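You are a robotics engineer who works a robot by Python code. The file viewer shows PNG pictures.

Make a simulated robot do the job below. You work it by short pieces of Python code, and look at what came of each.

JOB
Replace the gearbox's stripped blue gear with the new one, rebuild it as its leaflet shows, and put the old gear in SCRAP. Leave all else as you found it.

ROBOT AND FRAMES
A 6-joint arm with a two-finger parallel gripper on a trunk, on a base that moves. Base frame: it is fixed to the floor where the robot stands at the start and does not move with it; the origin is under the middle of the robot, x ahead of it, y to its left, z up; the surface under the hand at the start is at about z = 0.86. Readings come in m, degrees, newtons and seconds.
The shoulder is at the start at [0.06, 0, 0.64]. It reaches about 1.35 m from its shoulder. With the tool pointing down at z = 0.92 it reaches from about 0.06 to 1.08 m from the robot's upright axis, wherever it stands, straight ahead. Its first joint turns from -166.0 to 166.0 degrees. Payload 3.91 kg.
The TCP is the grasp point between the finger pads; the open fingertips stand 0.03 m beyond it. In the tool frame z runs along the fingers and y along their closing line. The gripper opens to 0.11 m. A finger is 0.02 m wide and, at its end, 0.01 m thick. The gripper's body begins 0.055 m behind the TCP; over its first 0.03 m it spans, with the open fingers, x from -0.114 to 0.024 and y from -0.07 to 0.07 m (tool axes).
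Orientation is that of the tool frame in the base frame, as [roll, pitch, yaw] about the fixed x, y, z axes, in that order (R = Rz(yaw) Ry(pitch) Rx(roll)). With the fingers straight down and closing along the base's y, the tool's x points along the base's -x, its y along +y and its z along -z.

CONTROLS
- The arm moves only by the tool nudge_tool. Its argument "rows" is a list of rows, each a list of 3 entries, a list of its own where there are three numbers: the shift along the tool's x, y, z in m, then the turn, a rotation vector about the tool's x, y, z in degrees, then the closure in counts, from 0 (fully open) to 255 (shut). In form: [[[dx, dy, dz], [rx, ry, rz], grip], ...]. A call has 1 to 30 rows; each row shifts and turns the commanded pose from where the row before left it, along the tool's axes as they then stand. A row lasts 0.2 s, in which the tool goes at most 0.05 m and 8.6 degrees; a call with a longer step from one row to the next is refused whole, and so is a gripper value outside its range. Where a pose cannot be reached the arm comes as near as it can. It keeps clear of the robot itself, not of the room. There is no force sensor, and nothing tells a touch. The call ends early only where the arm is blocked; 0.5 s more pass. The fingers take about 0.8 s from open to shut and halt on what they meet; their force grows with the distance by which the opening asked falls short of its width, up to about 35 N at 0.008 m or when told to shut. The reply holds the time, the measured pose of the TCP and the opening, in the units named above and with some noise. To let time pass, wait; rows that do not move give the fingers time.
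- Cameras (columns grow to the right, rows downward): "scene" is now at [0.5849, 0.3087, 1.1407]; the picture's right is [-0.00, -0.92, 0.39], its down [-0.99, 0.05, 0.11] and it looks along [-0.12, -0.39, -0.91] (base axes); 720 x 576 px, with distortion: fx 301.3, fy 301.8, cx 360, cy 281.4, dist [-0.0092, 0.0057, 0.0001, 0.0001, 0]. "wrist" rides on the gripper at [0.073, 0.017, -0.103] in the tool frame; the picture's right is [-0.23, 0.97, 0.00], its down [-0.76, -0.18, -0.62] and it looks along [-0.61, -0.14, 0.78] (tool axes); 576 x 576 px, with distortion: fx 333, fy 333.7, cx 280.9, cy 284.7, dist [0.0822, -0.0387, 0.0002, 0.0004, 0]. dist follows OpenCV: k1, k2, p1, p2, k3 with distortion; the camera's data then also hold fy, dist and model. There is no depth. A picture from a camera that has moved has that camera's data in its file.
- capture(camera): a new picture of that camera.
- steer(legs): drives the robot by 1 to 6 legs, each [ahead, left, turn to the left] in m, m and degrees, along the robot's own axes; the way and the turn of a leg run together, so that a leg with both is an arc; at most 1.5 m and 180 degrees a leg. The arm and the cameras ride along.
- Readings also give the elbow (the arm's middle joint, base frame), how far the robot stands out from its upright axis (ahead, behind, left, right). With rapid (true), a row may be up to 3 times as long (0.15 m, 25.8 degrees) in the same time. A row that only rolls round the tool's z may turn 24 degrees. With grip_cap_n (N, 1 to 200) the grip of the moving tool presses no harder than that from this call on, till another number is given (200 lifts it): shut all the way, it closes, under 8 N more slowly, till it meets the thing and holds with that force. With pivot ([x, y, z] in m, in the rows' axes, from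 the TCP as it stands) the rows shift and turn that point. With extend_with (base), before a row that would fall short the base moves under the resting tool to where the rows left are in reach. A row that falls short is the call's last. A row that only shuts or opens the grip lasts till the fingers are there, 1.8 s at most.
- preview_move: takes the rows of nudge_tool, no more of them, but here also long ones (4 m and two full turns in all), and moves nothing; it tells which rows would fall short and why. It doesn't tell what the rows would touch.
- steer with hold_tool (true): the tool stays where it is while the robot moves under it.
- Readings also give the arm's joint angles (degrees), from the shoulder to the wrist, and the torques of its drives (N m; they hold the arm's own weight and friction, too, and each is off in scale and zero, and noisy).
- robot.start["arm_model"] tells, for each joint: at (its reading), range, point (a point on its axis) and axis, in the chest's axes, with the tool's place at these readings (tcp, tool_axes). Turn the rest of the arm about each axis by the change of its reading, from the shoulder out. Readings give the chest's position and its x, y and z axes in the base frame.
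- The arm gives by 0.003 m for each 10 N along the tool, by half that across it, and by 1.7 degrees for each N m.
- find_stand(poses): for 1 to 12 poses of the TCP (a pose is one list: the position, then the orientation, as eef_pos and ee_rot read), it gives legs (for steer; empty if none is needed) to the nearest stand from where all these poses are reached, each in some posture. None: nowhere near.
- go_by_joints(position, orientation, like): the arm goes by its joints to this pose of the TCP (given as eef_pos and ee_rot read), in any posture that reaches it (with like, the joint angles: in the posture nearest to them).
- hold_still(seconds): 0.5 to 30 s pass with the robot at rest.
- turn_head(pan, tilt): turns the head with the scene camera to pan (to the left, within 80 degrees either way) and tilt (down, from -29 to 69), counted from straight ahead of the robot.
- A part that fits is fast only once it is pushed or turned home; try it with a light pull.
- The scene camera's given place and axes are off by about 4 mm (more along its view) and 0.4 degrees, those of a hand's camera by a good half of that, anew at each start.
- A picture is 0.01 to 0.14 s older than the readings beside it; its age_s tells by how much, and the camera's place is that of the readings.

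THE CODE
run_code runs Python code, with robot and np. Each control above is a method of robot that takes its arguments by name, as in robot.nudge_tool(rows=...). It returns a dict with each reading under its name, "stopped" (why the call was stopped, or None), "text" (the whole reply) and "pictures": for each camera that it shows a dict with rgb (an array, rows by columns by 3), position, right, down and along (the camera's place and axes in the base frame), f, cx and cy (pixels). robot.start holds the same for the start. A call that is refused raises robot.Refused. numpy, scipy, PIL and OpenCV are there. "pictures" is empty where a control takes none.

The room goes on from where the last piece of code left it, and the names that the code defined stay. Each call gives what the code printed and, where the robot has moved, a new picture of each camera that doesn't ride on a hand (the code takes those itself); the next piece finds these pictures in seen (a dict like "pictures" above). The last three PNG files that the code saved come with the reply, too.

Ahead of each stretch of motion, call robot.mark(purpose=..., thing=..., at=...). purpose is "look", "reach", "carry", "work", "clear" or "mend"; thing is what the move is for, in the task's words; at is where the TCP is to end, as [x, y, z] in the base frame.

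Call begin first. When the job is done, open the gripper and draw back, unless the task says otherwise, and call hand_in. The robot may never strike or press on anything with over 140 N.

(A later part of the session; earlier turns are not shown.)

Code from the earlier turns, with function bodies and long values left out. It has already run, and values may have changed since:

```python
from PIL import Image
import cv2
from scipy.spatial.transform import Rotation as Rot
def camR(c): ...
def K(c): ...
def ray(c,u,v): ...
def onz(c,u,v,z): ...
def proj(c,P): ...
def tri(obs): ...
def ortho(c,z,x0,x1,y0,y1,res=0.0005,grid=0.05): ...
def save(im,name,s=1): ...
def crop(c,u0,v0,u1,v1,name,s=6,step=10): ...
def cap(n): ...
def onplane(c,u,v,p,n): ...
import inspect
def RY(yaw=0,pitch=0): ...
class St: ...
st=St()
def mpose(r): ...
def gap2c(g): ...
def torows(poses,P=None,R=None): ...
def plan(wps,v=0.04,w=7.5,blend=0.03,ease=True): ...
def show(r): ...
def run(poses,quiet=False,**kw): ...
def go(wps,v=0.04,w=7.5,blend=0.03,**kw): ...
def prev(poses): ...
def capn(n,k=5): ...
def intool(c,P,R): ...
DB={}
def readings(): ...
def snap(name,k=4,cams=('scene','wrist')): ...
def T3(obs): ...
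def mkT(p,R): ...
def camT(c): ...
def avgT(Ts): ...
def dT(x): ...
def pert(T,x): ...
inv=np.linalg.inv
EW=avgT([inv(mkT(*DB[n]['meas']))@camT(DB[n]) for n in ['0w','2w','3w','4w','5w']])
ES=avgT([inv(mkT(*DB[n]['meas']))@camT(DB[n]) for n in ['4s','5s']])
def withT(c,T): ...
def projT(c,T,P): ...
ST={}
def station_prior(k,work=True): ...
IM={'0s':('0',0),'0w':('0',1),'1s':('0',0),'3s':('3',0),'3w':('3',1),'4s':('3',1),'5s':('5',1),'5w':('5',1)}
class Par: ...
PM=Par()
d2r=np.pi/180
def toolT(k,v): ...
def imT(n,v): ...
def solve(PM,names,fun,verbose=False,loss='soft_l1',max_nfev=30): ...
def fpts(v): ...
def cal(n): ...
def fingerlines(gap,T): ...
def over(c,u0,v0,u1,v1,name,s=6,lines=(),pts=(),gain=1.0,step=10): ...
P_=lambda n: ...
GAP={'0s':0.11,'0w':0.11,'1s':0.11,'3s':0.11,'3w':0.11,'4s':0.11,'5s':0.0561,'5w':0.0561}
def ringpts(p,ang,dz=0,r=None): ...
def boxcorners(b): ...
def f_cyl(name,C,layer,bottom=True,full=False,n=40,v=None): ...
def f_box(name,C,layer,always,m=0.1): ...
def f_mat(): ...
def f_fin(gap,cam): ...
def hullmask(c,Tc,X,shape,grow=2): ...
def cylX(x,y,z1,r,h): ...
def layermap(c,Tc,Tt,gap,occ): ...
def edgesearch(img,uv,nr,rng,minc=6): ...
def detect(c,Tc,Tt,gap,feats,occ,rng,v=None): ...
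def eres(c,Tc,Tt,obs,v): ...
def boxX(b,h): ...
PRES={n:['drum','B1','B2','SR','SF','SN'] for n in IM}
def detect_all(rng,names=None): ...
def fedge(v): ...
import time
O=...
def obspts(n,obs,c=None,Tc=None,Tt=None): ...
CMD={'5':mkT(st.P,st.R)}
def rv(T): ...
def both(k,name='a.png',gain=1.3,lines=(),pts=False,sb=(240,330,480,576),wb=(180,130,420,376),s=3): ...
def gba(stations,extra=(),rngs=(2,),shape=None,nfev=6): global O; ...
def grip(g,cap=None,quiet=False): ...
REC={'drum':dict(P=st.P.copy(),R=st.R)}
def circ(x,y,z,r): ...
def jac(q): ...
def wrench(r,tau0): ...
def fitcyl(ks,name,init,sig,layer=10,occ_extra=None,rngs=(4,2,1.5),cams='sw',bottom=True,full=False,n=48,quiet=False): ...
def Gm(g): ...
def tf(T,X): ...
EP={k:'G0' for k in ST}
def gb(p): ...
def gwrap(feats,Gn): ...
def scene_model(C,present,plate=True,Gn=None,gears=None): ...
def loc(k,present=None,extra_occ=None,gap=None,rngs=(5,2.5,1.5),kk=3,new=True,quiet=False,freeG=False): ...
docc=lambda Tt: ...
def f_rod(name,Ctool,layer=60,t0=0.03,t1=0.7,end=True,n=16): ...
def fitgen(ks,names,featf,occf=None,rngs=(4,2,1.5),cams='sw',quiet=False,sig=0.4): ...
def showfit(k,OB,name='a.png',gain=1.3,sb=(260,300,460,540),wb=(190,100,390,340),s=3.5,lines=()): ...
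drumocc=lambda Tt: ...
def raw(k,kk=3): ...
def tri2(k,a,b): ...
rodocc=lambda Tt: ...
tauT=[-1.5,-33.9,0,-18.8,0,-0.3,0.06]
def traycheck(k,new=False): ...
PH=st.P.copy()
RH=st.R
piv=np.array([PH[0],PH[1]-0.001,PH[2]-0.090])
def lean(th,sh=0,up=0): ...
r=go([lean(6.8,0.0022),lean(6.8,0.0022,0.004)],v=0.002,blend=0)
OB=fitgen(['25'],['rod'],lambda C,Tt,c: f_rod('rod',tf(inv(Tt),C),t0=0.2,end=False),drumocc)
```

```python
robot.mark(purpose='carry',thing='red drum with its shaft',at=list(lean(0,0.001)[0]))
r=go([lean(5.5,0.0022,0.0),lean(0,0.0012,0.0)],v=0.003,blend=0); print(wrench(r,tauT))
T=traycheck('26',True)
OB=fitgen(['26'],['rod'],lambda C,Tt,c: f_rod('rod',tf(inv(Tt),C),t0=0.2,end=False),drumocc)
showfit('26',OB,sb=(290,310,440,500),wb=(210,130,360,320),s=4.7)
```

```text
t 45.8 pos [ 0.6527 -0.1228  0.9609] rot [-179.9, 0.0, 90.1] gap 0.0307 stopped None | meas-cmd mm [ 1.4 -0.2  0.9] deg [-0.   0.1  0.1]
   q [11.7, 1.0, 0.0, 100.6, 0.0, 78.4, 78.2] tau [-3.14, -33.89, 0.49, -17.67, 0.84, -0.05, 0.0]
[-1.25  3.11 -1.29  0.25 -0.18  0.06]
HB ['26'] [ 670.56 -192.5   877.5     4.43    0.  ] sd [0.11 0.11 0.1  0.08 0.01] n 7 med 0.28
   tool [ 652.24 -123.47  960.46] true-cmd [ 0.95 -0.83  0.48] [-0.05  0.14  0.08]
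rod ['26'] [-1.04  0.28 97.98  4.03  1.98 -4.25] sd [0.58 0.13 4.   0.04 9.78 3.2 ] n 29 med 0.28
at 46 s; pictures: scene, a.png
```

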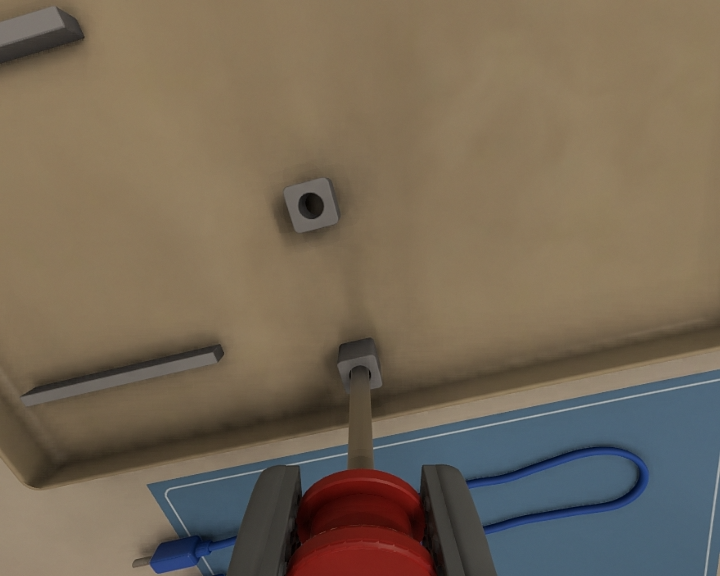

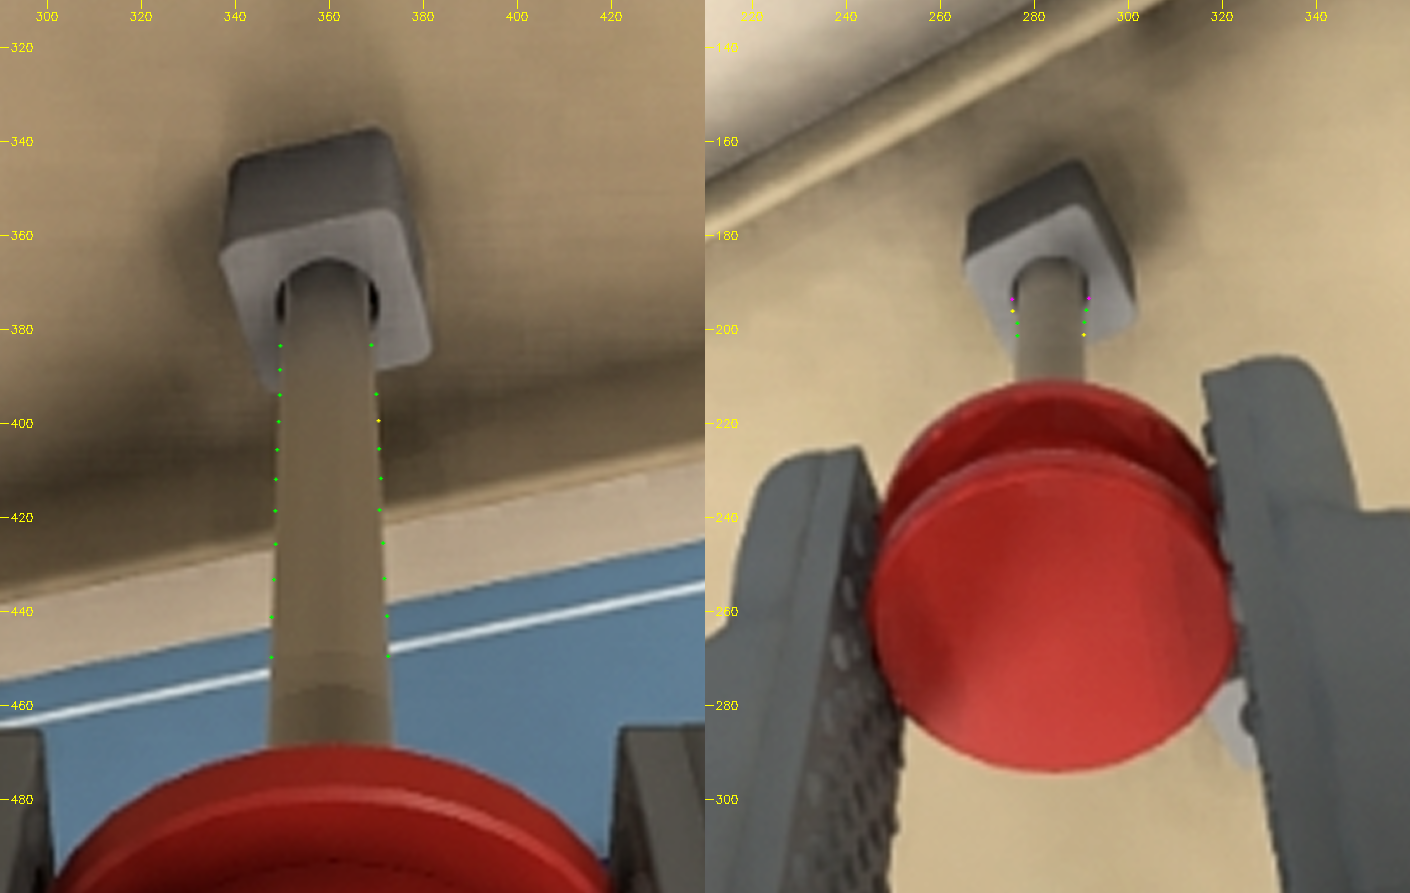

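```python
r=go([(st.P+[0,-0.0007,-0.0012],None,None)],v=0.003); print(wrench(r,tauT))
REC['drumHold']=dict(P=st.P.copy(),R=st.R)
robot.mark(purpose='clear',thing='red drum with its shaft',at=list(st.P+[0,0,0.07]))
r=grip(gap2c(0.058))
r=go([(st.P+[0,0,0.055],None,None)],v=0.03)
T=raw('27')
both('27',sb=(260,280,460,540),wb=(190,100,390,360),s=3.5)
```

```text
t 46.3 pos [ 0.6528 -0.1222  0.9592] rot [-179.9, -0.2, 90.0] gap 0.0307 stopped None | meas-cmd mm [1.5 1.1 0.4] deg [0.2 0.1 0. ]
   q [11.8, 1.0, 0.0, 100.6, 0.1, 78.4, 78.1] tau [-1.06, -33.16, 0.3, -18.67, 0.45, -0.22, -0.07]
[ 0.59 -0.74 -0.35  0.62  0.1   0.13]
t 46.8 pos [ 0.6528 -0.1223  0.9581] rot [-179.8, -0.2, 90.0] gap 0.0576 stopped None | meas-cmd mm [ 1.5  1.  -0.7] deg [0.2 0.2 0. ]
   q [11.7, 1.0, 0.0, 100.6, 0.2, 78.4, 78.1] tau [-0.78, -32.82, 0.0, -19.05, 0.22, -0.21, 0.05]
t 47.8 pos [ 0.652 -0.122  1.014] rot [-179.9, -0.2, 90.0] gap 0.0576 stopped None | meas-cmd mm [0.7 1.3 0.2] deg [0.2 0.1 0. ]
   q [11.8, 0.6, 0.0, 95.3, 0.2, 84.0, 78.1] tau [-0.86, -32.06, -0.44, -18.19, 0.18, -0.27, 0.0]
at 48 s; pictures: scene, a.png
```

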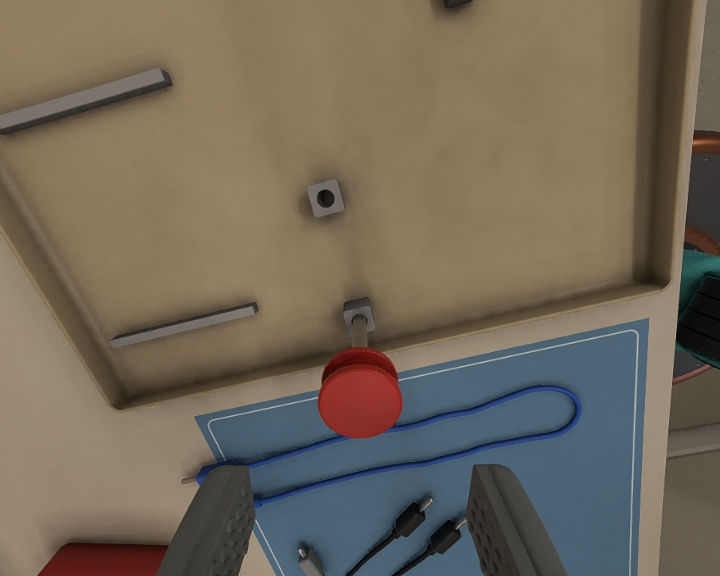

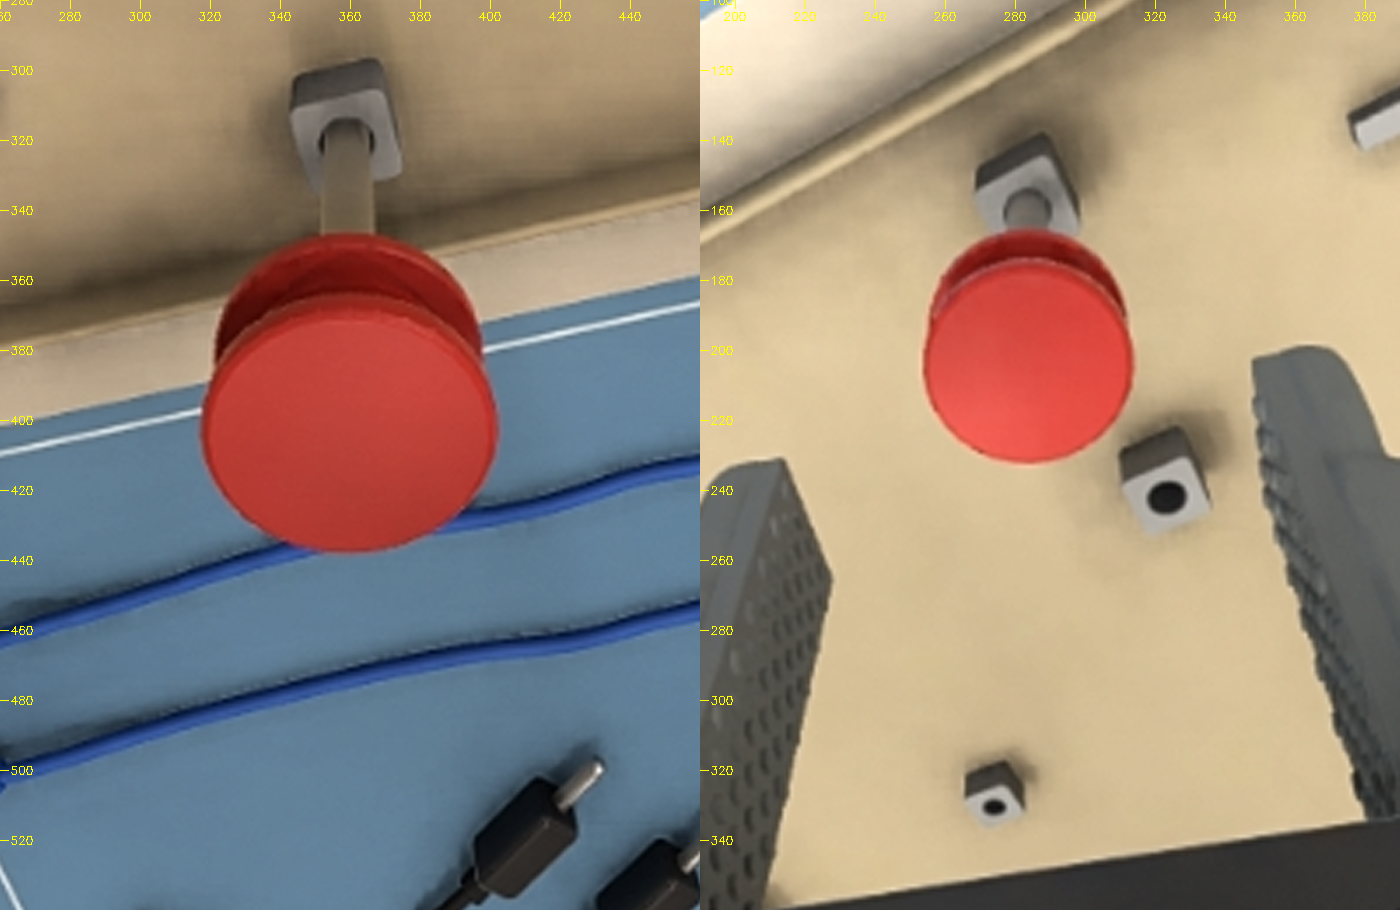

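```python
fitcyl(['27'],'drumT',[0.652,-0.124,0.949,0.016,0.0149],[.003,.003,.003,.0001,.0003],rngs=(6,3,1.5))
PM.add('B3',[0.5518,0.3128,0.9802,0.0099,0.0076],[.002,.002,.002,.00005,.0001]); st.present=['B1','B2','SR','SF','SN']
s_=gb(PM.v['SR']); print(s_)
robot.mark(purpose='reach',thing='right-hand screw',at=[s_[0],s_[1],1.004])
r=go([([0.63,-0.05,1.04],RY(-98),None),([s_[0]+0.004,s_[1]-0.03,1.04],RY(-130),gap2c(0.02)),([s_[0],s_[1],1.022],None,None)],v=[0.045,0.045,0.02],blend=0.03)
T=loc('28',freeG=True); s_=gb(PM.v['SR']); print('screw in tool',np.round(tf(inv(T),s_)*1000,2))
both('28',pts=True)
```

```text
drumT ['27'] [ 652.28 -124.18  949.56   15.93   15.12] sd [0.03 0.03 0.07 0.03 0.16] n 95 med 0.14
[0.54517511 0.26813286 0.97769229]
t 51.2 pos [0.5463 0.2705 1.0232] rot [-179.8, 0.0, 50.2] gap 0.0194 stopped None | meas-cmd mm [1.1 2.4 1.2] deg [0.13 0.15 0.2 ]
   q [-29.0, -4.1, 0.0, 99.4, 0.2, 84.6, 158.9] tau [-0.72, -27.94, -0.51, -17.81, 0.21, -0.28, 0.12]
28 tool [ 546.82  270.55 1022.77] true-cmd [1.65 2.42 0.77] [0.26 0.2  0.19] n 303 med 0.27 bad 0.07 sd [0.16 0.15 0.05] G [ -3.57  -0.68 -29.13]
screw in tool [-2.16  0.17 45.08]
at 51 s; pictures: scene, a.png
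```

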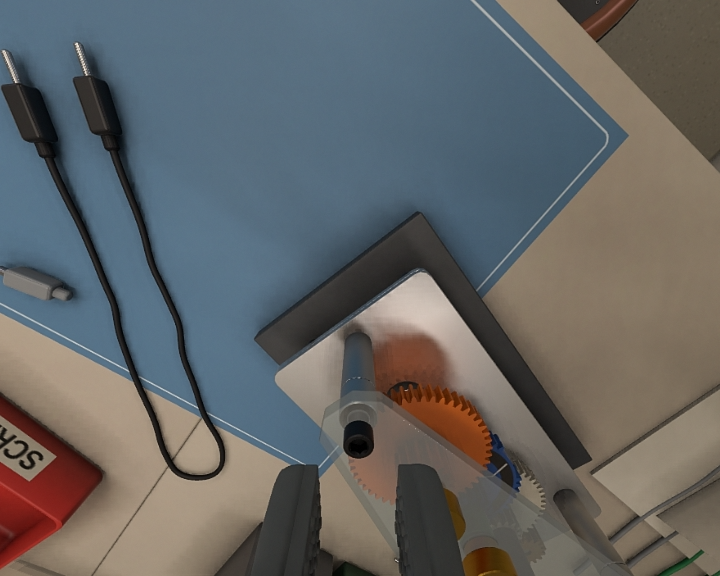

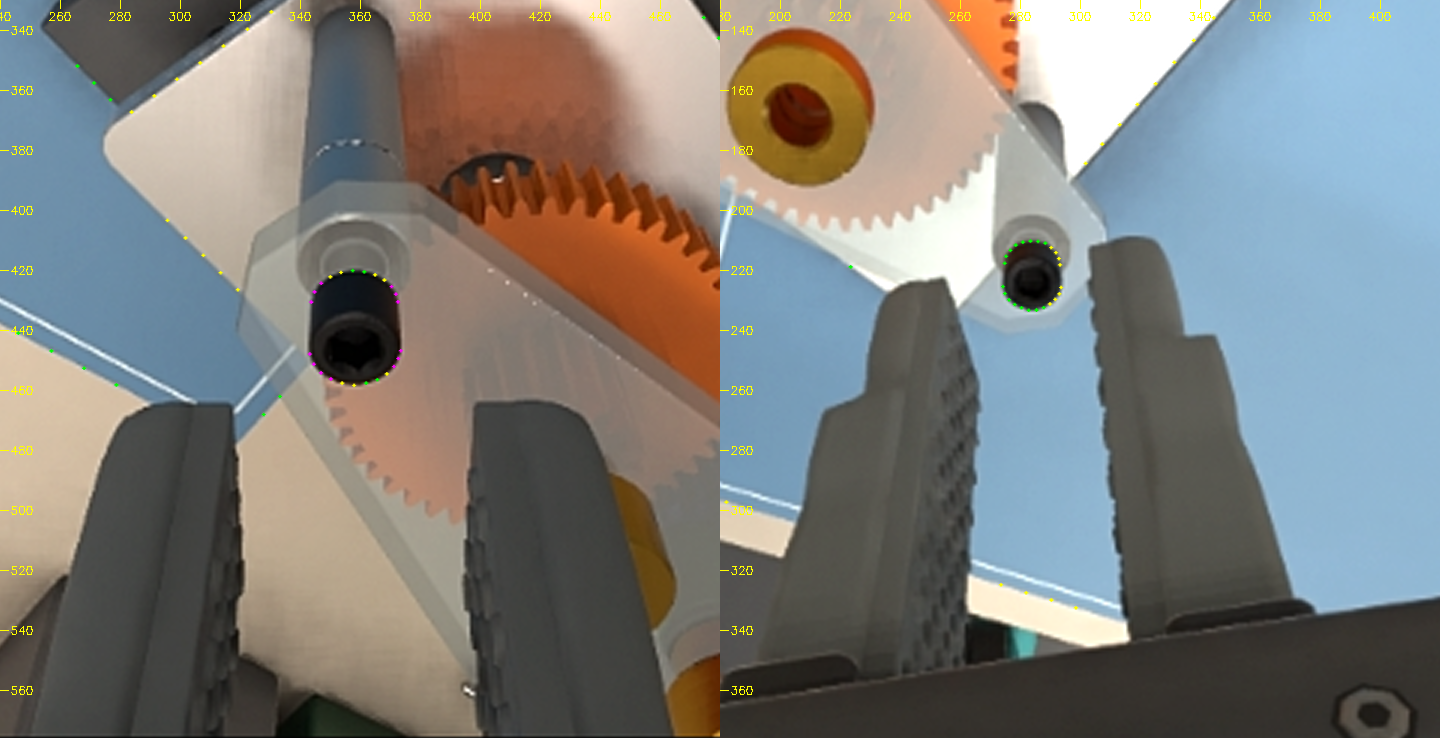

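```python
CTX={}
for k in ST: CTX[k]=dict(plate=True,gears=[0,1,2],occ=None,loose=[])
for k in ['7','8','9','10','11','12','19','20','21','22','23']: CTX[k]['occ']=docc
def detect_all(rng,names=None):
    Oo={}
    for n in names:
        k=IM[n][0]; Tc=imT(n,PM.v); Tt=toolT(k,PM.v); cx=CTX[k]
        feats,occ=scene_model(Tc[:3,3],PRES[n],cx['plate'],EP[k],cx['gears'])
        if cx['occ']: occ=occ+cx['occ'](Tt)
        elif IM[n][1] and GAP[n]>0.04: feats=feats+f_fin(GAP[n],n[-1])
        Oo[n]=detect(DB[n],Tc,Tt,GAP[n],feats,occ+cx['loose'],rng)
    return Oo
def gba(stations,Gs=(),rngs=(2,),shape=None,iters=6,verbose=True,cams=('cw','cs','hs'),extra=None):
    ims=[n for n in IM if IM[n][0] in stations]
    shape=['drum','B1','B2','SR','SF','SN','base','low','mat','fin'] if shape is None else shape
    glob=list(cams)+shape+list(Gs)
    locn={n:['st'+IM[n][0]]+([] if IM[n][1] else ['im'+n]) for n in ims}
    nm=glob+sorted(set(sum(locn.values(),[])))
    idx=dict(zip(nm,np.r_[0,np.cumsum([len(PM.v[n]) for n in nm])])); N=sum(len(PM.v[n]) for n in nm)
    m=np.concatenate([PM.m[n] for n in nm]); sg=np.concatenate([PM.s[n] for n in nm])
    for rng in rngs:
        O.update(detect_all(rng,ims))
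        for it in range(iters):
            H=np.diag(1/sg**2); x=np.concatenate([PM.v[n] for n in nm]); g=(x-m)/sg**2; E=[]
            blocks=[(lambda v,n=n: eres(DB[n],imT(n,v),toolT(IM[n][0],v),O[n],v)/0.6, glob+locn[n], set(o[0] for o in O[n]),True) for n in ims]
            if extra: blocks.append((extra,glob,set(shape),False))
            for f,pn,tags,rob in blocks:
                e=f(PM.v)
                if len(e)==0: continue
                J=np.zeros((len(e),N))
                for p in pn:
                    if p in shape and p not in tags: continue
                    for i in range(len(PM.v[p])):
                        v=dict(PM.v); a=v[p].copy(); a[i]+=1e-6; v[p]=a; J[:,idx[p]+i]=(f(v)-e)/1e-6
                w=1/(1+e*e/0.8) if rob else np.ones(len(e)); H+=J.T@(J*w[:,None]); g+=J.T@(w*e)
                if rob: E.append(e*.6)
            dx=-np.linalg.solve(H,g)
            for p in nm: PM.v[p]=PM.v[p]+dx[idx[p]:idx[p]+len(PM.v[p])]
    e=np.concatenate(E); sd=np.sqrt(np.diag(np.linalg.inv(H))); print('n',len(e),np.median(np.abs(e)),(np.abs(e)>1).mean())
    if verbose:
        for p in nm: print(p,np.round(PM.v[p]*1000,2),np.round(sd[idx[p]:idx[p]+len(PM.v[p])]*1000,2) if p in cams else '')
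    print({n:round(float(np.median(np.abs(eres(DB[n],imT(n,PM.v),toolT(IM[n][0],PM.v),O[n],PM.v)))),2) for n in ims if O[n]})
spacing=lambda v: np.array([(np.linalg.norm(v['B1'][:2]-v['drum'][:2])-0.080)/0.0003])
t0=time.time()
gba(['0','3','5','6','8','19','20','21','23','27','28'] if False else ['0','3','5','6','8','19','20','21','28'],Gs=['G1'],rngs=(3,1.5),iters=4,extra=spacing); print(time.time()-t0)
T=toolT('28',PM.v); s_=gb(PM.v['SR']); print('screw in tool',np.round(tf(inv(T),s_)*1000,2), 'true-cmd',np.round((T[:3,3]-st.P)*1000,2))
both('28',pts=True,sb=(200,180,640,576),wb=(0,0,576,400),s=1.6)
```

```text
n 4383 0.11274123789609095 0.024640657084188913
cw [-1.12 -1.79  0.98 -2.5   1.83 -1.95] [0.09 0.35 0.42 0.69 0.56 0.51]
cs [ 0.21 -2.09  5.64  2.64  4.49  3.47] [0.34 0.35 0.56 1.   1.03 1.07]
hs [-0.27  0.18 -0.22 -0.35 -0.93 -0.46] [0.34 0.35 0.33 1.04 1.05 0.98]
drum [551.46 312.76 997.86  15.92  14.89] 
B1 [552.33 393.02 980.56   9.88   7.64] 
B2 [551.88 352.8  980.49   9.96   6.98] 
SR [551.02 269.68 978.31   4.83   5.62] 
SF [588.85 434.77 978.39   4.82   5.56] 
SN [516.77 435.46 978.49   4.81   5.68] 
base [552.07 362.95 -10.32  68.09 120.28 871.57] 
low [551.98 360.81 -10.32  49.92 104.1  914.19] 
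mat [ 674.96  370.08  353.99  290.21  455.75 -118.11  776.6   -38.21  858.55] 
fin [ 9.47  9.97 30.32  0.52] 
G1 [ -3.67  -1.36 -30.16] 
im0s [ 0.15 -0.4   0.42  0.18 -0.09 -0.22] 
im1s [ 0.21  0.34 -0.32 -0.52 -0.39  0.28] 
im3s [ 0.11 -0.03 -0.32 -0.33 -0.26 -0.95] 
st0 [-0.6   0.09  0.55  0.6   0.63 -0.29] 
st19 [-0.23 -0.   -0.56 -0.07 -1.15  0.52] 
st20 [-0.15  0.47 -0.04  0.65 -0.27  0.32] 
st21 [ 0.2  -0.51 -0.51 -0.74 -0.91  0.56] 
st28 [ 0.59  0.07 -0.02  0.65  0.57 -1.  ] 
st3 [ 0.52 -0.43  0.06 -0.06 -0.73  0.02] 
st5 [-0.16  0.4  -0.09 -0.74  1.09 -0.43] 
st6 [ 0.14  0.08  0.17  0.5  -0.41  0.31] 
st8 [-0.5  -0.14 -0.42  1.07 -0.06  0.36] 
{'0s': 0.1, '0w': 0.12, '1s': 0.12, '3s': 0.12, '3w': 0.23, '4s': 0.14, '5s': 0.11, '5w': 0.12, '6s': 0.13, '6w': 0.13, '8s': 0.1, '8w': 0.09, '19s': 0.1, '19w': 0.08, '20s': 0.08, '20w': 0.11, '21s': 0.06, '21w': 0.03, '28s': 0.19, '28w': 0.32}
10.627354145050049
screw in tool [-2.18  0.14 44.63] true-cmd [1.1  1.9  0.93]
at 51 s; pictures: a.png
```

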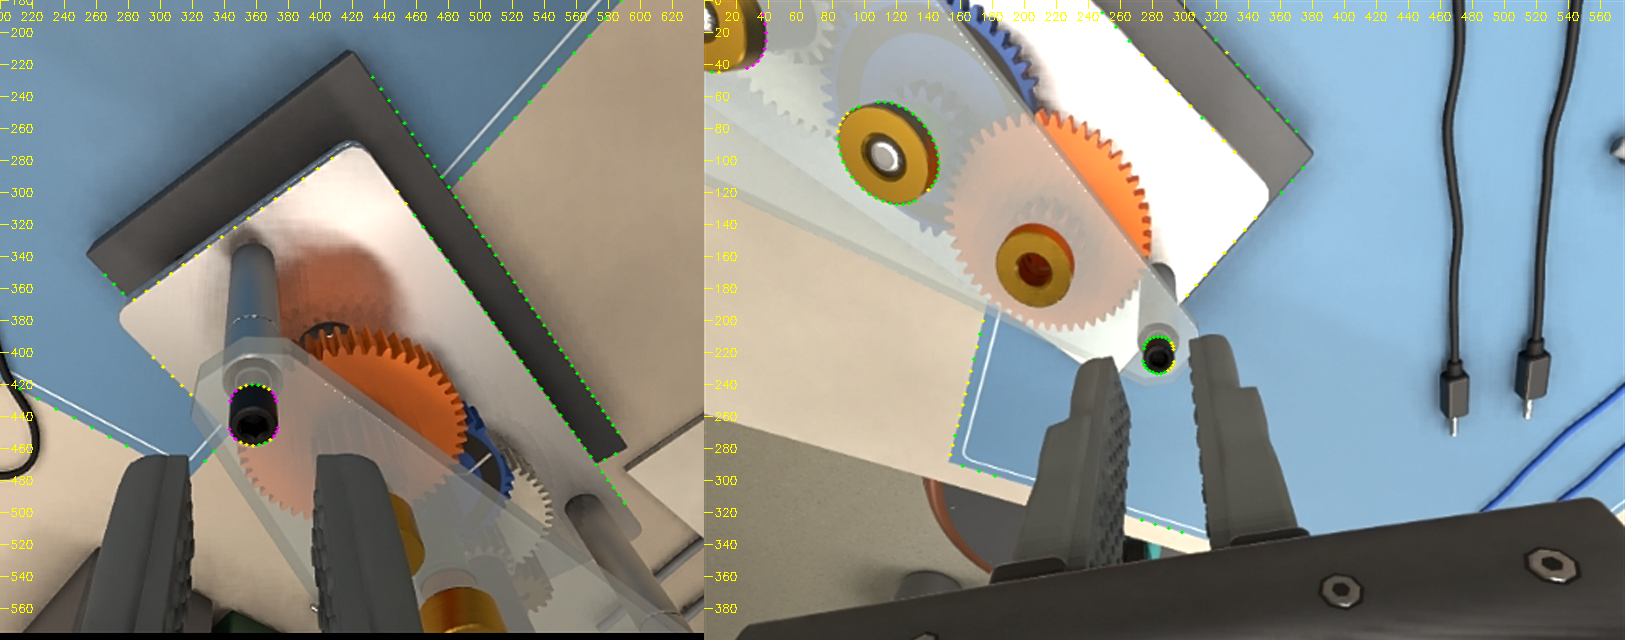

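```python
print(st.last['head pan, tilt'])
for k in ['4','5','6','8','19','20','21','22','26','27','28']:
    D=inv(ES)@inv(camT(DB[k+'w'])@inv(EW))@camT(DB[k+'s']); print(k,np.round(D[:3,3]*1000,1),np.round(rv(D),2),GAP.get(k+'s'))
L=fingerlines(GAP['28s']+0.001,toolT('28',PM.v))
a=over(cal('28s'),280,400,440,576,None,4.5,L,gain=1.5); b=over(cal('28w'),220,190,380,366,None,4.5,L,gain=1.5)
Image.fromarray(np.hstack([a,b])).save('a.png')
L=fingerlines(GAP['27s']+0.001,toolT('27',PM.v))
a=over(cal('27s'),230,440,500,576,None,4.5,L,gain=1.5); b=over(cal('27w'),150,190,420,326,None,4.5,L,gain=1.5)
Image.fromarray(np.vstack([a,b])).save('b.png')
```

```text
[0.0, 18.0]
4 [-0.7 -0.3 -0.3] [ 0.02 -0.02 -0.06] 0.11
5 [0.3 0.2 0. ] [-0.03  0.   -0.05] 0.0561
6 [-0.3 -0.  -0.7] [-0.12 -0.16 -0.1 ] 0.0459
8 [ 1.  -0.6  1.3] [-0.19 -0.05 -0.08] 0.0307
19 [-0.  -0.1  0.3] [-0.06 -0.08 -0.09] 0.0307
20 [0.3 0.2 0.6] [-0.14 -0.   -0.01] 0.0307
21 [-0.7 -0.3  0.5] [-0.13 -0.08 -0.07] 0.0307
22 [-0.5 -0.   0.3] [-0.22 -0.07 -0.05] 0.0307
26 [ 0.3 -1.3 -1. ] [-0.11 -0.05  0.01] 0.0307
27 [ 0.6 -0.2 -0.1] [-0.09 -0.06 -0.1 ] 0.0576
28 [-0.3  0.5 -0.2] [-0.12 -0.12  0.02] 0.0194
at 51 s; pictures: a.png, b.png
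```

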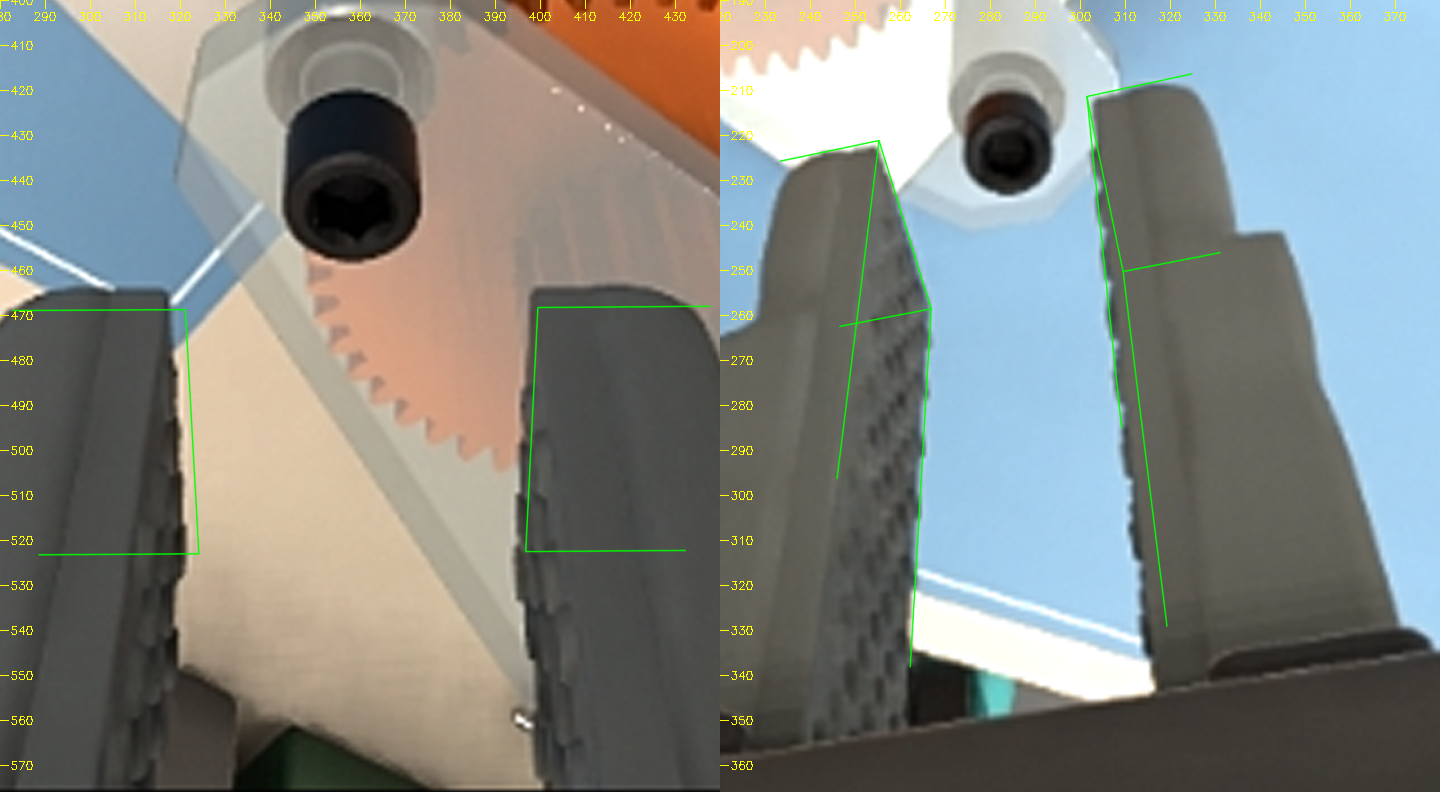

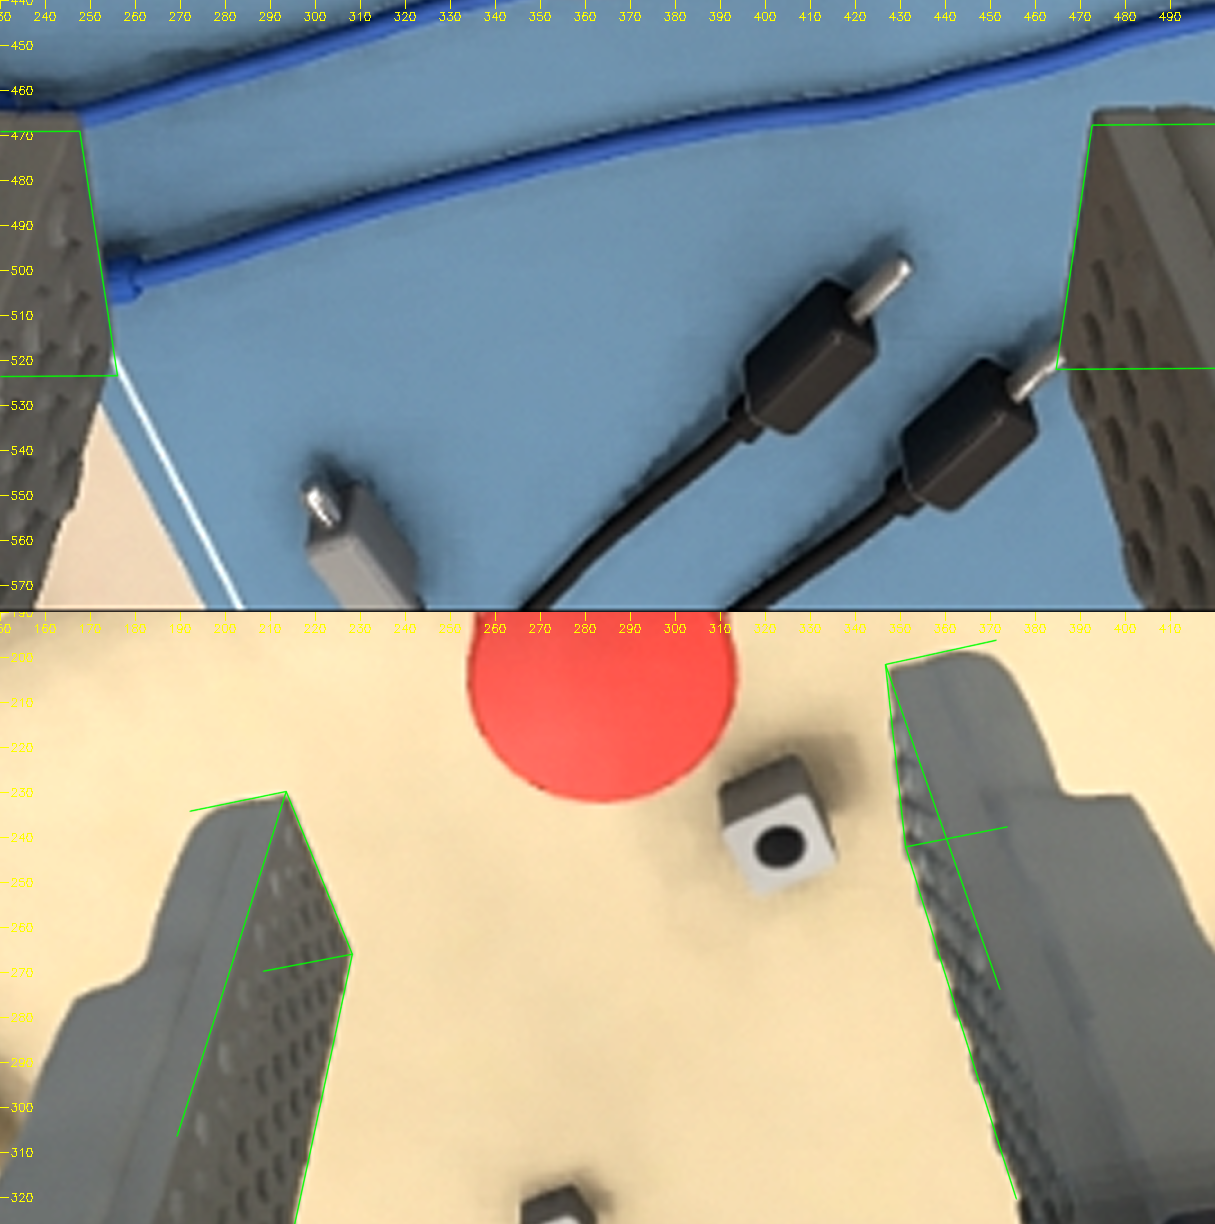

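```python
def headT(h):
    R1=cv2.Rodrigues(np.array([float(h[0]),0,0]))[0]; R2=cv2.Rodrigues(np.array([0,float(h[1]),0]))[0]; R=R1@R2; p=np.array([-0.065,0,-0.128])
    return mkT(p-R@p,R)
def imT(n,v):
    k,wk=IM[n]
    if n[-1]=='w': return toolT(k,v)@EW@dT(v['cw'])
    if wk: return toolT(k,v)@(headT(v['hd'+k]) if 'hd'+k in v else np.eye(4))@ES@dT(v['hs'])@dT(v['cs'])
    return pert(camT(DB[n]),v['im'+n])@dT(v['cs'])
def addst(k,sp=.0007,sr=.1):
    PM.add('st'+k,np.zeros(6),[sp]*3+[sr*d2r]*3); PM.add('hd'+k,np.zeros(2),[.15*d2r,.08*d2r]); PM.add('fg'+k,np.zeros(2),[.0002,.0003])
for k in ST:
    if 'st'+k in PM.v: PM.add('hd'+k,np.zeros(2),[.15*d2r,.08*d2r]); PM.add('fg'+k,np.zeros(2),[.0002,.0003])
def f_fin(gap,cam,k,held=False):
    out=[]; near=-1 if cam=='s' else 1
    for sg in (-1,1):
        def fn(v,T,t,sg=sg,kind=0):
            w0,w1,zt,dg=v['fin']; sh,g2=v['fg'+k]; y=sg*(gap/2+dg+g2)+sh
            a,b=[((-w0,y,zt),(w0,y,zt)),((-near*w0,y,zt),(-near*w1,y,-0.0)),((near*w0,y,zt),(near*w0,y+sg*.004,zt))][kind]
            return tf(T,np.array(a)+t[:,None]*(np.array(b)-np.array(a)))
        if not (cam=='w' and sg==1 and gap<0.05):
            out.append(('fin',lambda v,T,t,fn=fn: fn(v,T,t,kind=0),np.linspace(.08,.9 if gap>0.045 else 0.3,10 if gap>0.045 else 5),99))
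            if gap>0.045 and not held: out.append(('fin',lambda v,T,t,fn=fn: fn(v,T,t,kind=1),np.linspace(.06,.9,12),99))
        out.append(('fin',lambda v,T,t,fn=fn: fn(v,T,t,kind=2),np.linspace(.25,1,6),99))
    return out
def detect_all(rng,names=None,frng=None):
    Oo={}
    for n in names:
        k=IM[n][0]; Tc=imT(n,PM.v); Tt=toolT(k,PM.v); cx=CTX[k]
        feats,occ=scene_model(Tc[:3,3],PRES[n],cx['plate'],EP[k],cx['gears'])
        if cx['occ']: occ=occ+cx['occ'](Tt)
        Oo[n]=detect(DB[n],Tc,Tt,GAP[n],feats,occ+cx['loose'],rng)
        if IM[n][1] and GAP[n]>0.006: Oo[n]+=detect(DB[n],Tc,Tt,GAP[n],f_fin(GAP[n],n[-1],k,cx['occ'] is not None),[],frng or st.frng or rng)
    return Oo
st.frng=None
src=inspect.getsource if False else None
def gba(stations,Gs=(),rngs=(2,),shape=None,iters=4,verbose=True,cams=('cw','cs','hs'),extra=None):
    ims=[n for n in IM if IM[n][0] in stations]
    shape=['drum','B1','B2','SR','SF','SN','base','low','mat','fin'] if shape is None else shape
    glob=list(cams)+shape+list(Gs)
    locn={n:['st'+IM[n][0]]+(['hd'+IM[n][0],'fg'+IM[n][0]] if IM[n][1] else ['im'+n]) for n in ims}
    nm=glob+sorted(set(sum(locn.values(),[])))
    idx=dict(zip(nm,np.r_[0,np.cumsum([len(PM.v[n]) for n in nm])])); N=sum(len(PM.v[n]) for n in nm)
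    m=np.concatenate([PM.m[n] for n in nm]); sg=np.concatenate([PM.s[n] for n in nm])
    for rng in rngs:
        O.update(detect_all(rng,ims))
        for it in range(iters):
            H=np.diag(1/sg**2); x=np.concatenate([PM.v[n] for n in nm]); g=(x-m)/sg**2; E=[]
            blocks=[(lambda v,n=n: eres(DB[n],imT(n,v),toolT(IM[n][0],v),O[n],v)/0.6, glob+locn[n], set(o[0] for o in O[n]),True) for n in ims]
            if extra: blocks.append((extra,glob,set(shape),False))
            for f,pn,tags,rob in blocks:
                e=f(PM.v)
                if len(e)==0: continue
                J=np.zeros((len(e),N))
                for p in pn:
                    if p in shape and p not in tags: continue
                    for i in range(len(PM.v[p])):
                        v=dict(PM.v); a=v[p].copy(); a[i]+=1e-6; v[p]=a; J[:,idx[p]+i]=(f(v)-e)/1e-6
                w=1/(1+e*e/(0.8 if rng<3 else 30)) if rob else np.ones(len(e)); H+=J.T@(J*w[:,None]); g+=J.T@(w*e)
                if rob: E.append(e*.6)
            dx=-np.linalg.solve(H,g)
            for p in nm: PM.v[p]=PM.v[p]+dx[idx[p]:idx[p]+len(PM.v[p])]
    e=np.concatenate(E); sd=np.sqrt(np.diag(np.linalg.inv(H))); print('n',len(e),np.median(np.abs(e)),(np.abs(e)>1).mean())
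    if verbose:
        for p in glob: print(p,np.round(PM.v[p]*1000,2),np.round(sd[idx[p]:idx[p]+len(PM.v[p])]*1000,2) if p in cams else '')
        for k in stations: print(k,'st',np.round(PM.v['st'+k]*1000,1),'hd',np.round(np.degrees(PM.v['hd'+k]),2),'fg',np.round(PM.v['fg'+k]*1000,2))
    print({n:round(float(np.median(np.abs(eres(DB[n],imT(n,PM.v),toolT(IM[n][0],PM.v),O[n],PM.v)))),2) for n in ims if O[n]})
CTX['27']['loose']=[(cylX(0.6523,-0.1242,0.95,0.017,0.08),20)]
SS=['0','3','5','6','8','19','20','21','27','28']
st.frng=6; gba(SS,Gs=['G1'],rngs=(3,),extra=spacing,verbose=False); st.frng=None
gba(SS,Gs=['G1'],rngs=(2.5,1.5),extra=spacing)
T=toolT('28',PM.v); s_=gb(PM.v['SR']); print('screw in tool',np.round(tf(inv(T),s_)*1000,2), 'true-cmd',np.round((T[:3,3]-st.P)*1000,2))
both('28',pts=True,sb=(200,180,640,576),wb=(0,0,576,400),s=1.6); both('5','b.png',pts=True,sb=(220,330,500,576),wb=(150,130,420,376),s=2.6)
```

```text
n 4801 0.1265961934529574 0.023953343053530515
{'0s': 0.12, '0w': 0.11, '1s': 0.14, '3s': 0.13, '3w': 0.39, '4s': 0.36, '5s': 0.12, '5w': 0.12, '6s': 0.14, '6w': 0.12, '8s': 0.11, '8w': 0.12, '19s': 0.12, '19w': 0.09, '20s': 0.11, '20w': 0.12, '21s': 0.07, '21w': 0.06, '27s': 0.14, '27w': 0.12, '28s': 0.11, '28w': 0.14}
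n 4776 0.09802036054551634 0.01109715242881072
cw [-1.29 -2.13  0.88 -2.14  2.54 -2.76] [0.1  0.34 0.43 0.65 0.44 0.45]
cs [ 0.18 -1.72  5.89  3.2   4.08  2.55] [0.34 0.35 0.56 1.   1.05 1.02]
hs [-0.17  0.56 -0.04 -0.26 -0.52 -0.54] [0.34 0.35 0.33 1.08 1.16 0.98]
drum [551.52 313.07 998.09  15.88  14.81] 
B1 [552.31 393.14 980.78   9.87   7.55] 
B2 [551.93 352.99 980.69   9.93   7.03] 
SR [551.11 270.16 978.68   4.8    5.67] 
SF [588.7  434.84 978.64   4.81   5.54] 
SN [516.79 435.47 978.67   4.8    5.66] 
base [552.15 363.15  -9.45  68.03 120.21 871.67] 
low [552.03 361.11  -9.26  49.81 103.82 914.56] 
mat [ 674.71  370.42  354.96  290.5   456.66 -116.38  776.44  -36.64  859.22] 
fin [ 9.65  9.81 30.87  0.69] 
G1 [ -3.66  -1.38 -30.2 ] 
0 st [ 0.1  0.1  0.4  1.  -0.4  0.2] hd [0. 0.] fg [0.06 0.04]
3 st [-0.4 -0.3  0.  -0.2  0.2 -0.1] hd [ 0.01 -0.37] fg [0.04 0.01]
5 st [-0.1  0.1 -0.1 -0.7  1.1 -0.5] hd [-0.03  0.04] fg [-0.07 -0.05]
6 st [ 0.2 -0.1  0.4  0.2 -0.3  0.1] hd [-0.04  0.04] fg [-0.04 -0.02]
8 st [-0.4 -0.4 -0.3  1.   0.   0.3] hd [-0.03  0.05] fg [-0.06  0.01]
19 st [-0.2 -0.3 -0.4  0.  -1.1  0.4] hd [-0.04  0.04] fg [-0.04  0.01]
20 st [-0.1  0.1 -0.1  0.9 -0.5  0.2] hd [-0.02  0.04] fg [-0.11  0.01]
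21 st [ 0.3  0.5 -0.3  0.1 -0.3 -0.3] hd [-0.05  0.05] fg [-0.01  0.  ]
27 st [-0.1  0.1 -0.1 -0.4  0.5  0.2] hd [-0.03  0.05] fg [-0.07 -0.  ]
28 st [ 0.2  0.1 -0.  -1.3 -1.8 -1.3] hd [0.13 0.09] fg [0.16 0.13]
{'0s': 0.1, '0w': 0.1, '1s': 0.13, '3s': 0.12, '3w': 0.11, '4s': 0.12, '5s': 0.1, '5w': 0.1, '6s': 0.12, '6w': 0.11, '8s': 0.1, '8w': 0.08, '19s': 0.1, '19w': 0.07, '20s': 0.08, '20w': 0.1, '21s': 0.06, '21w': 0.05, '27s': 0.11, '27w': 0.07, '28s': 0.07, '28w': 0.12}
screw in tool [-1.51  0.07 44.26] true-cmd [0.73 1.88 0.94]
at 51 s; pictures: a.png, b.png
```

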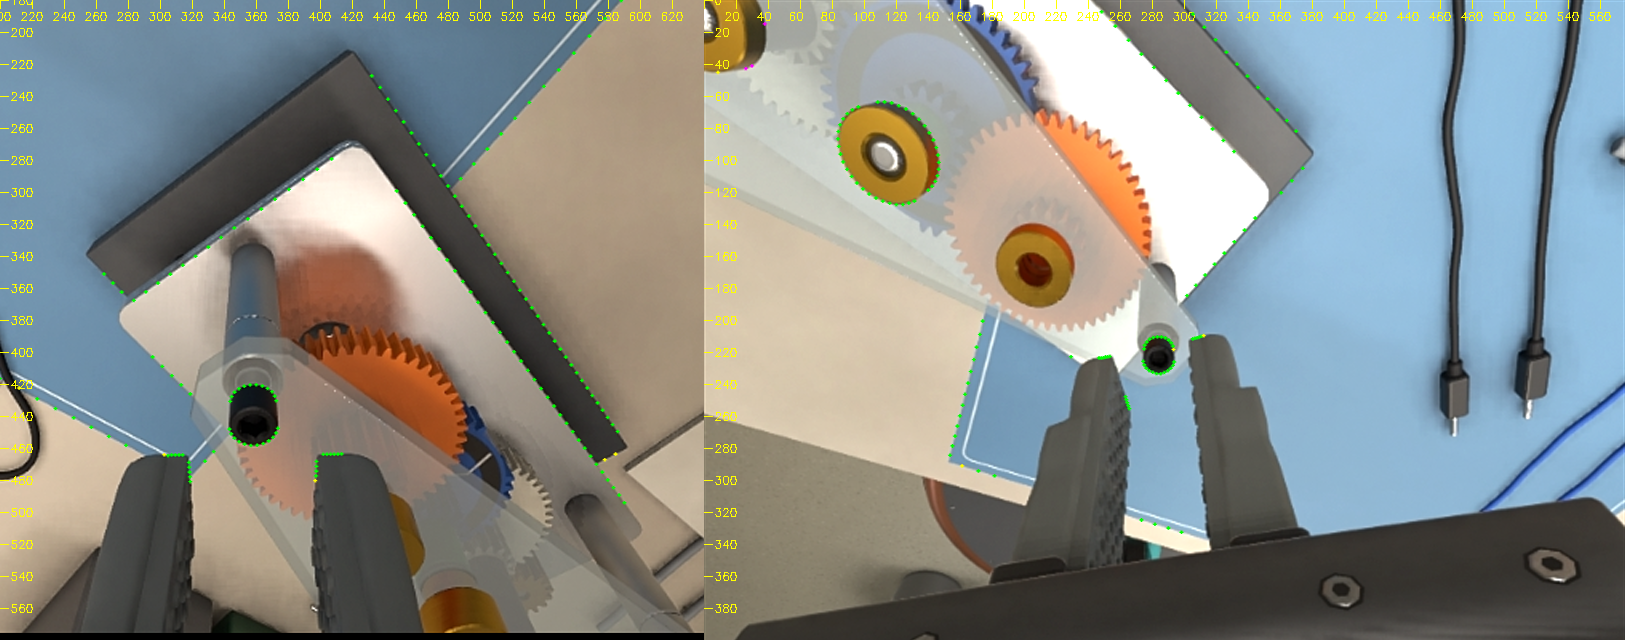

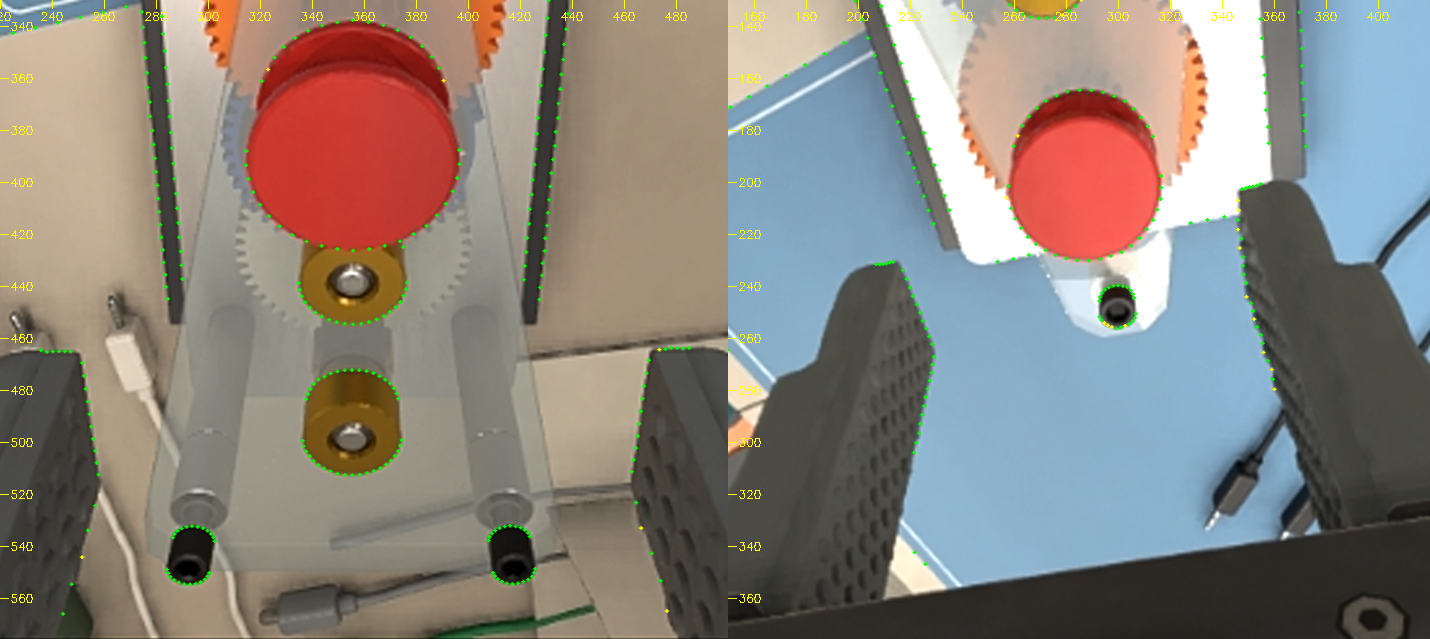

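```python
def loc(k,present=None,extra_occ=None,gap=None,rngs=(5,2.5,1.5),kk=3,new=True,quiet=False,freeG=False,fingers=True,mat=True):
    if new:
        snap(k,kk); ST[k]=station_prior(k); CMD[k]=mkT(st.P,st.R)
    addst(k); EP[k]=st.G; CTX[k]=dict(plate=st.plate,gears=list(st.gears),occ=extra_occ,loose=list(st.loose))
    for c in 'sw':
        n=k+c; IM[n]=(k,1); PRES[n]=list(st.present if present is None else present)
        if new: GAP[n]=st.last['finger_gap'] if gap is None else gap
    if freeG: PM.m[st.G]=PM.v[st.G].copy(); PM.s[st.G]=np.array([.001,.001,.006])
    for rng in rngs:
        for c in 'sw':
            n=k+c; Tc=imT(n,PM.v); Tt=toolT(k,PM.v); feats,occ=scene_model(Tc[:3,3],PRES[n],st.plate)
            if not mat: feats=[f for f in feats if f[0]!='mat']
            if extra_occ: occ=occ+extra_occ(Tt)
            O[n]=detect(DB[n],Tc,Tt,GAP[n],feats,occ,rng)
            if fingers and GAP[n]>0.004: O[n]+=detect(DB[n],Tc,Tt,GAP[n],f_fin(GAP[n],c,k,extra_occ is not None),[],min(rng,3.5))
        f=lambda v: np.concatenate([eres(DB[k+c],imT(k+c,v),toolT(k,v),O[k+c],v) for c in 'sw'])/0.5
        solve(PM,['st'+k,'hd'+k,'fg'+k]+([st.G] if freeG else []),f)
    e=f(PM.v)*.5; T=toolT(k,PM.v); st.T=T; st.k=k
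    st.err=T[:3,3]-CMD[k][:3,3]; st.rerr=rv(T@inv(CMD[k]))
    if not quiet: print(k,'tool',np.round(T[:3,3]*1000,2),'true-cmd',np.round(st.err*1000,2),np.round(st.rerr,2),'n',len(e),'med',round(float(np.median(np.abs(e))) if len(e) else -1,2),'bad',round(float((np.abs(e)>1).mean()) if len(e) else -1,2),'hd',np.round(np.degrees(PM.v['hd'+k]),2),'fg',np.round(PM.v['fg'+k]*1000,2),('G %s'%np.round(PM.v[st.G]*1000,2)) if freeG else '')
    return T
def it(p,T=None): return np.round(tf(inv(st.T if T is None else T),np.array(p[:3]))*1000,2)
T=toolT('28',PM.v); s_=gb(PM.v['SR'])
want=np.array([s_[0],s_[1],1.0047]); d=want-tf(T,[0,0,0.03])-[0,0,0.03]; print(d)
r=go([(st.P+d*[1,1,0.3],None,None),(st.P+d,None,gap2c(0.017))],v=0.008,blend=0.003)
T=loc('29'); print('screw in tool',it(gb(PM.v['SR'])))
both('29',pts=True,sb=(290,420,430,576),wb=(220,180,360,336),s=5,gain=1.8)
```

```text
[-0.00093055 -0.0011848  -0.01824326]
t 52.5 pos [0.5452 0.2679 1.0048] rot [-179.7, 0.1, 50.1] gap 0.0169 stopped None | meas-cmd mm [1. 1. 1.] deg [0.12 0.29 0.1 ]
   q [-28.8, -4.2, 0.0, 101.3, 0.2, 82.8, 158.7] tau [-1.82, -26.83, 0.14, -17.59, 0.16, -0.25, 0.04]
29 tool [ 545.27  267.33 1005.06] true-cmd [1.03 0.38 1.3 ] [-0.02  0.12  0.13] n 321 med 0.1 bad 0.0 hd [0.15 0.09] fg [ 0.14 -0.13] 
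screw in tool [ 1.01 -1.19 26.38]
at 52 s; pictures: scene, a.png
```

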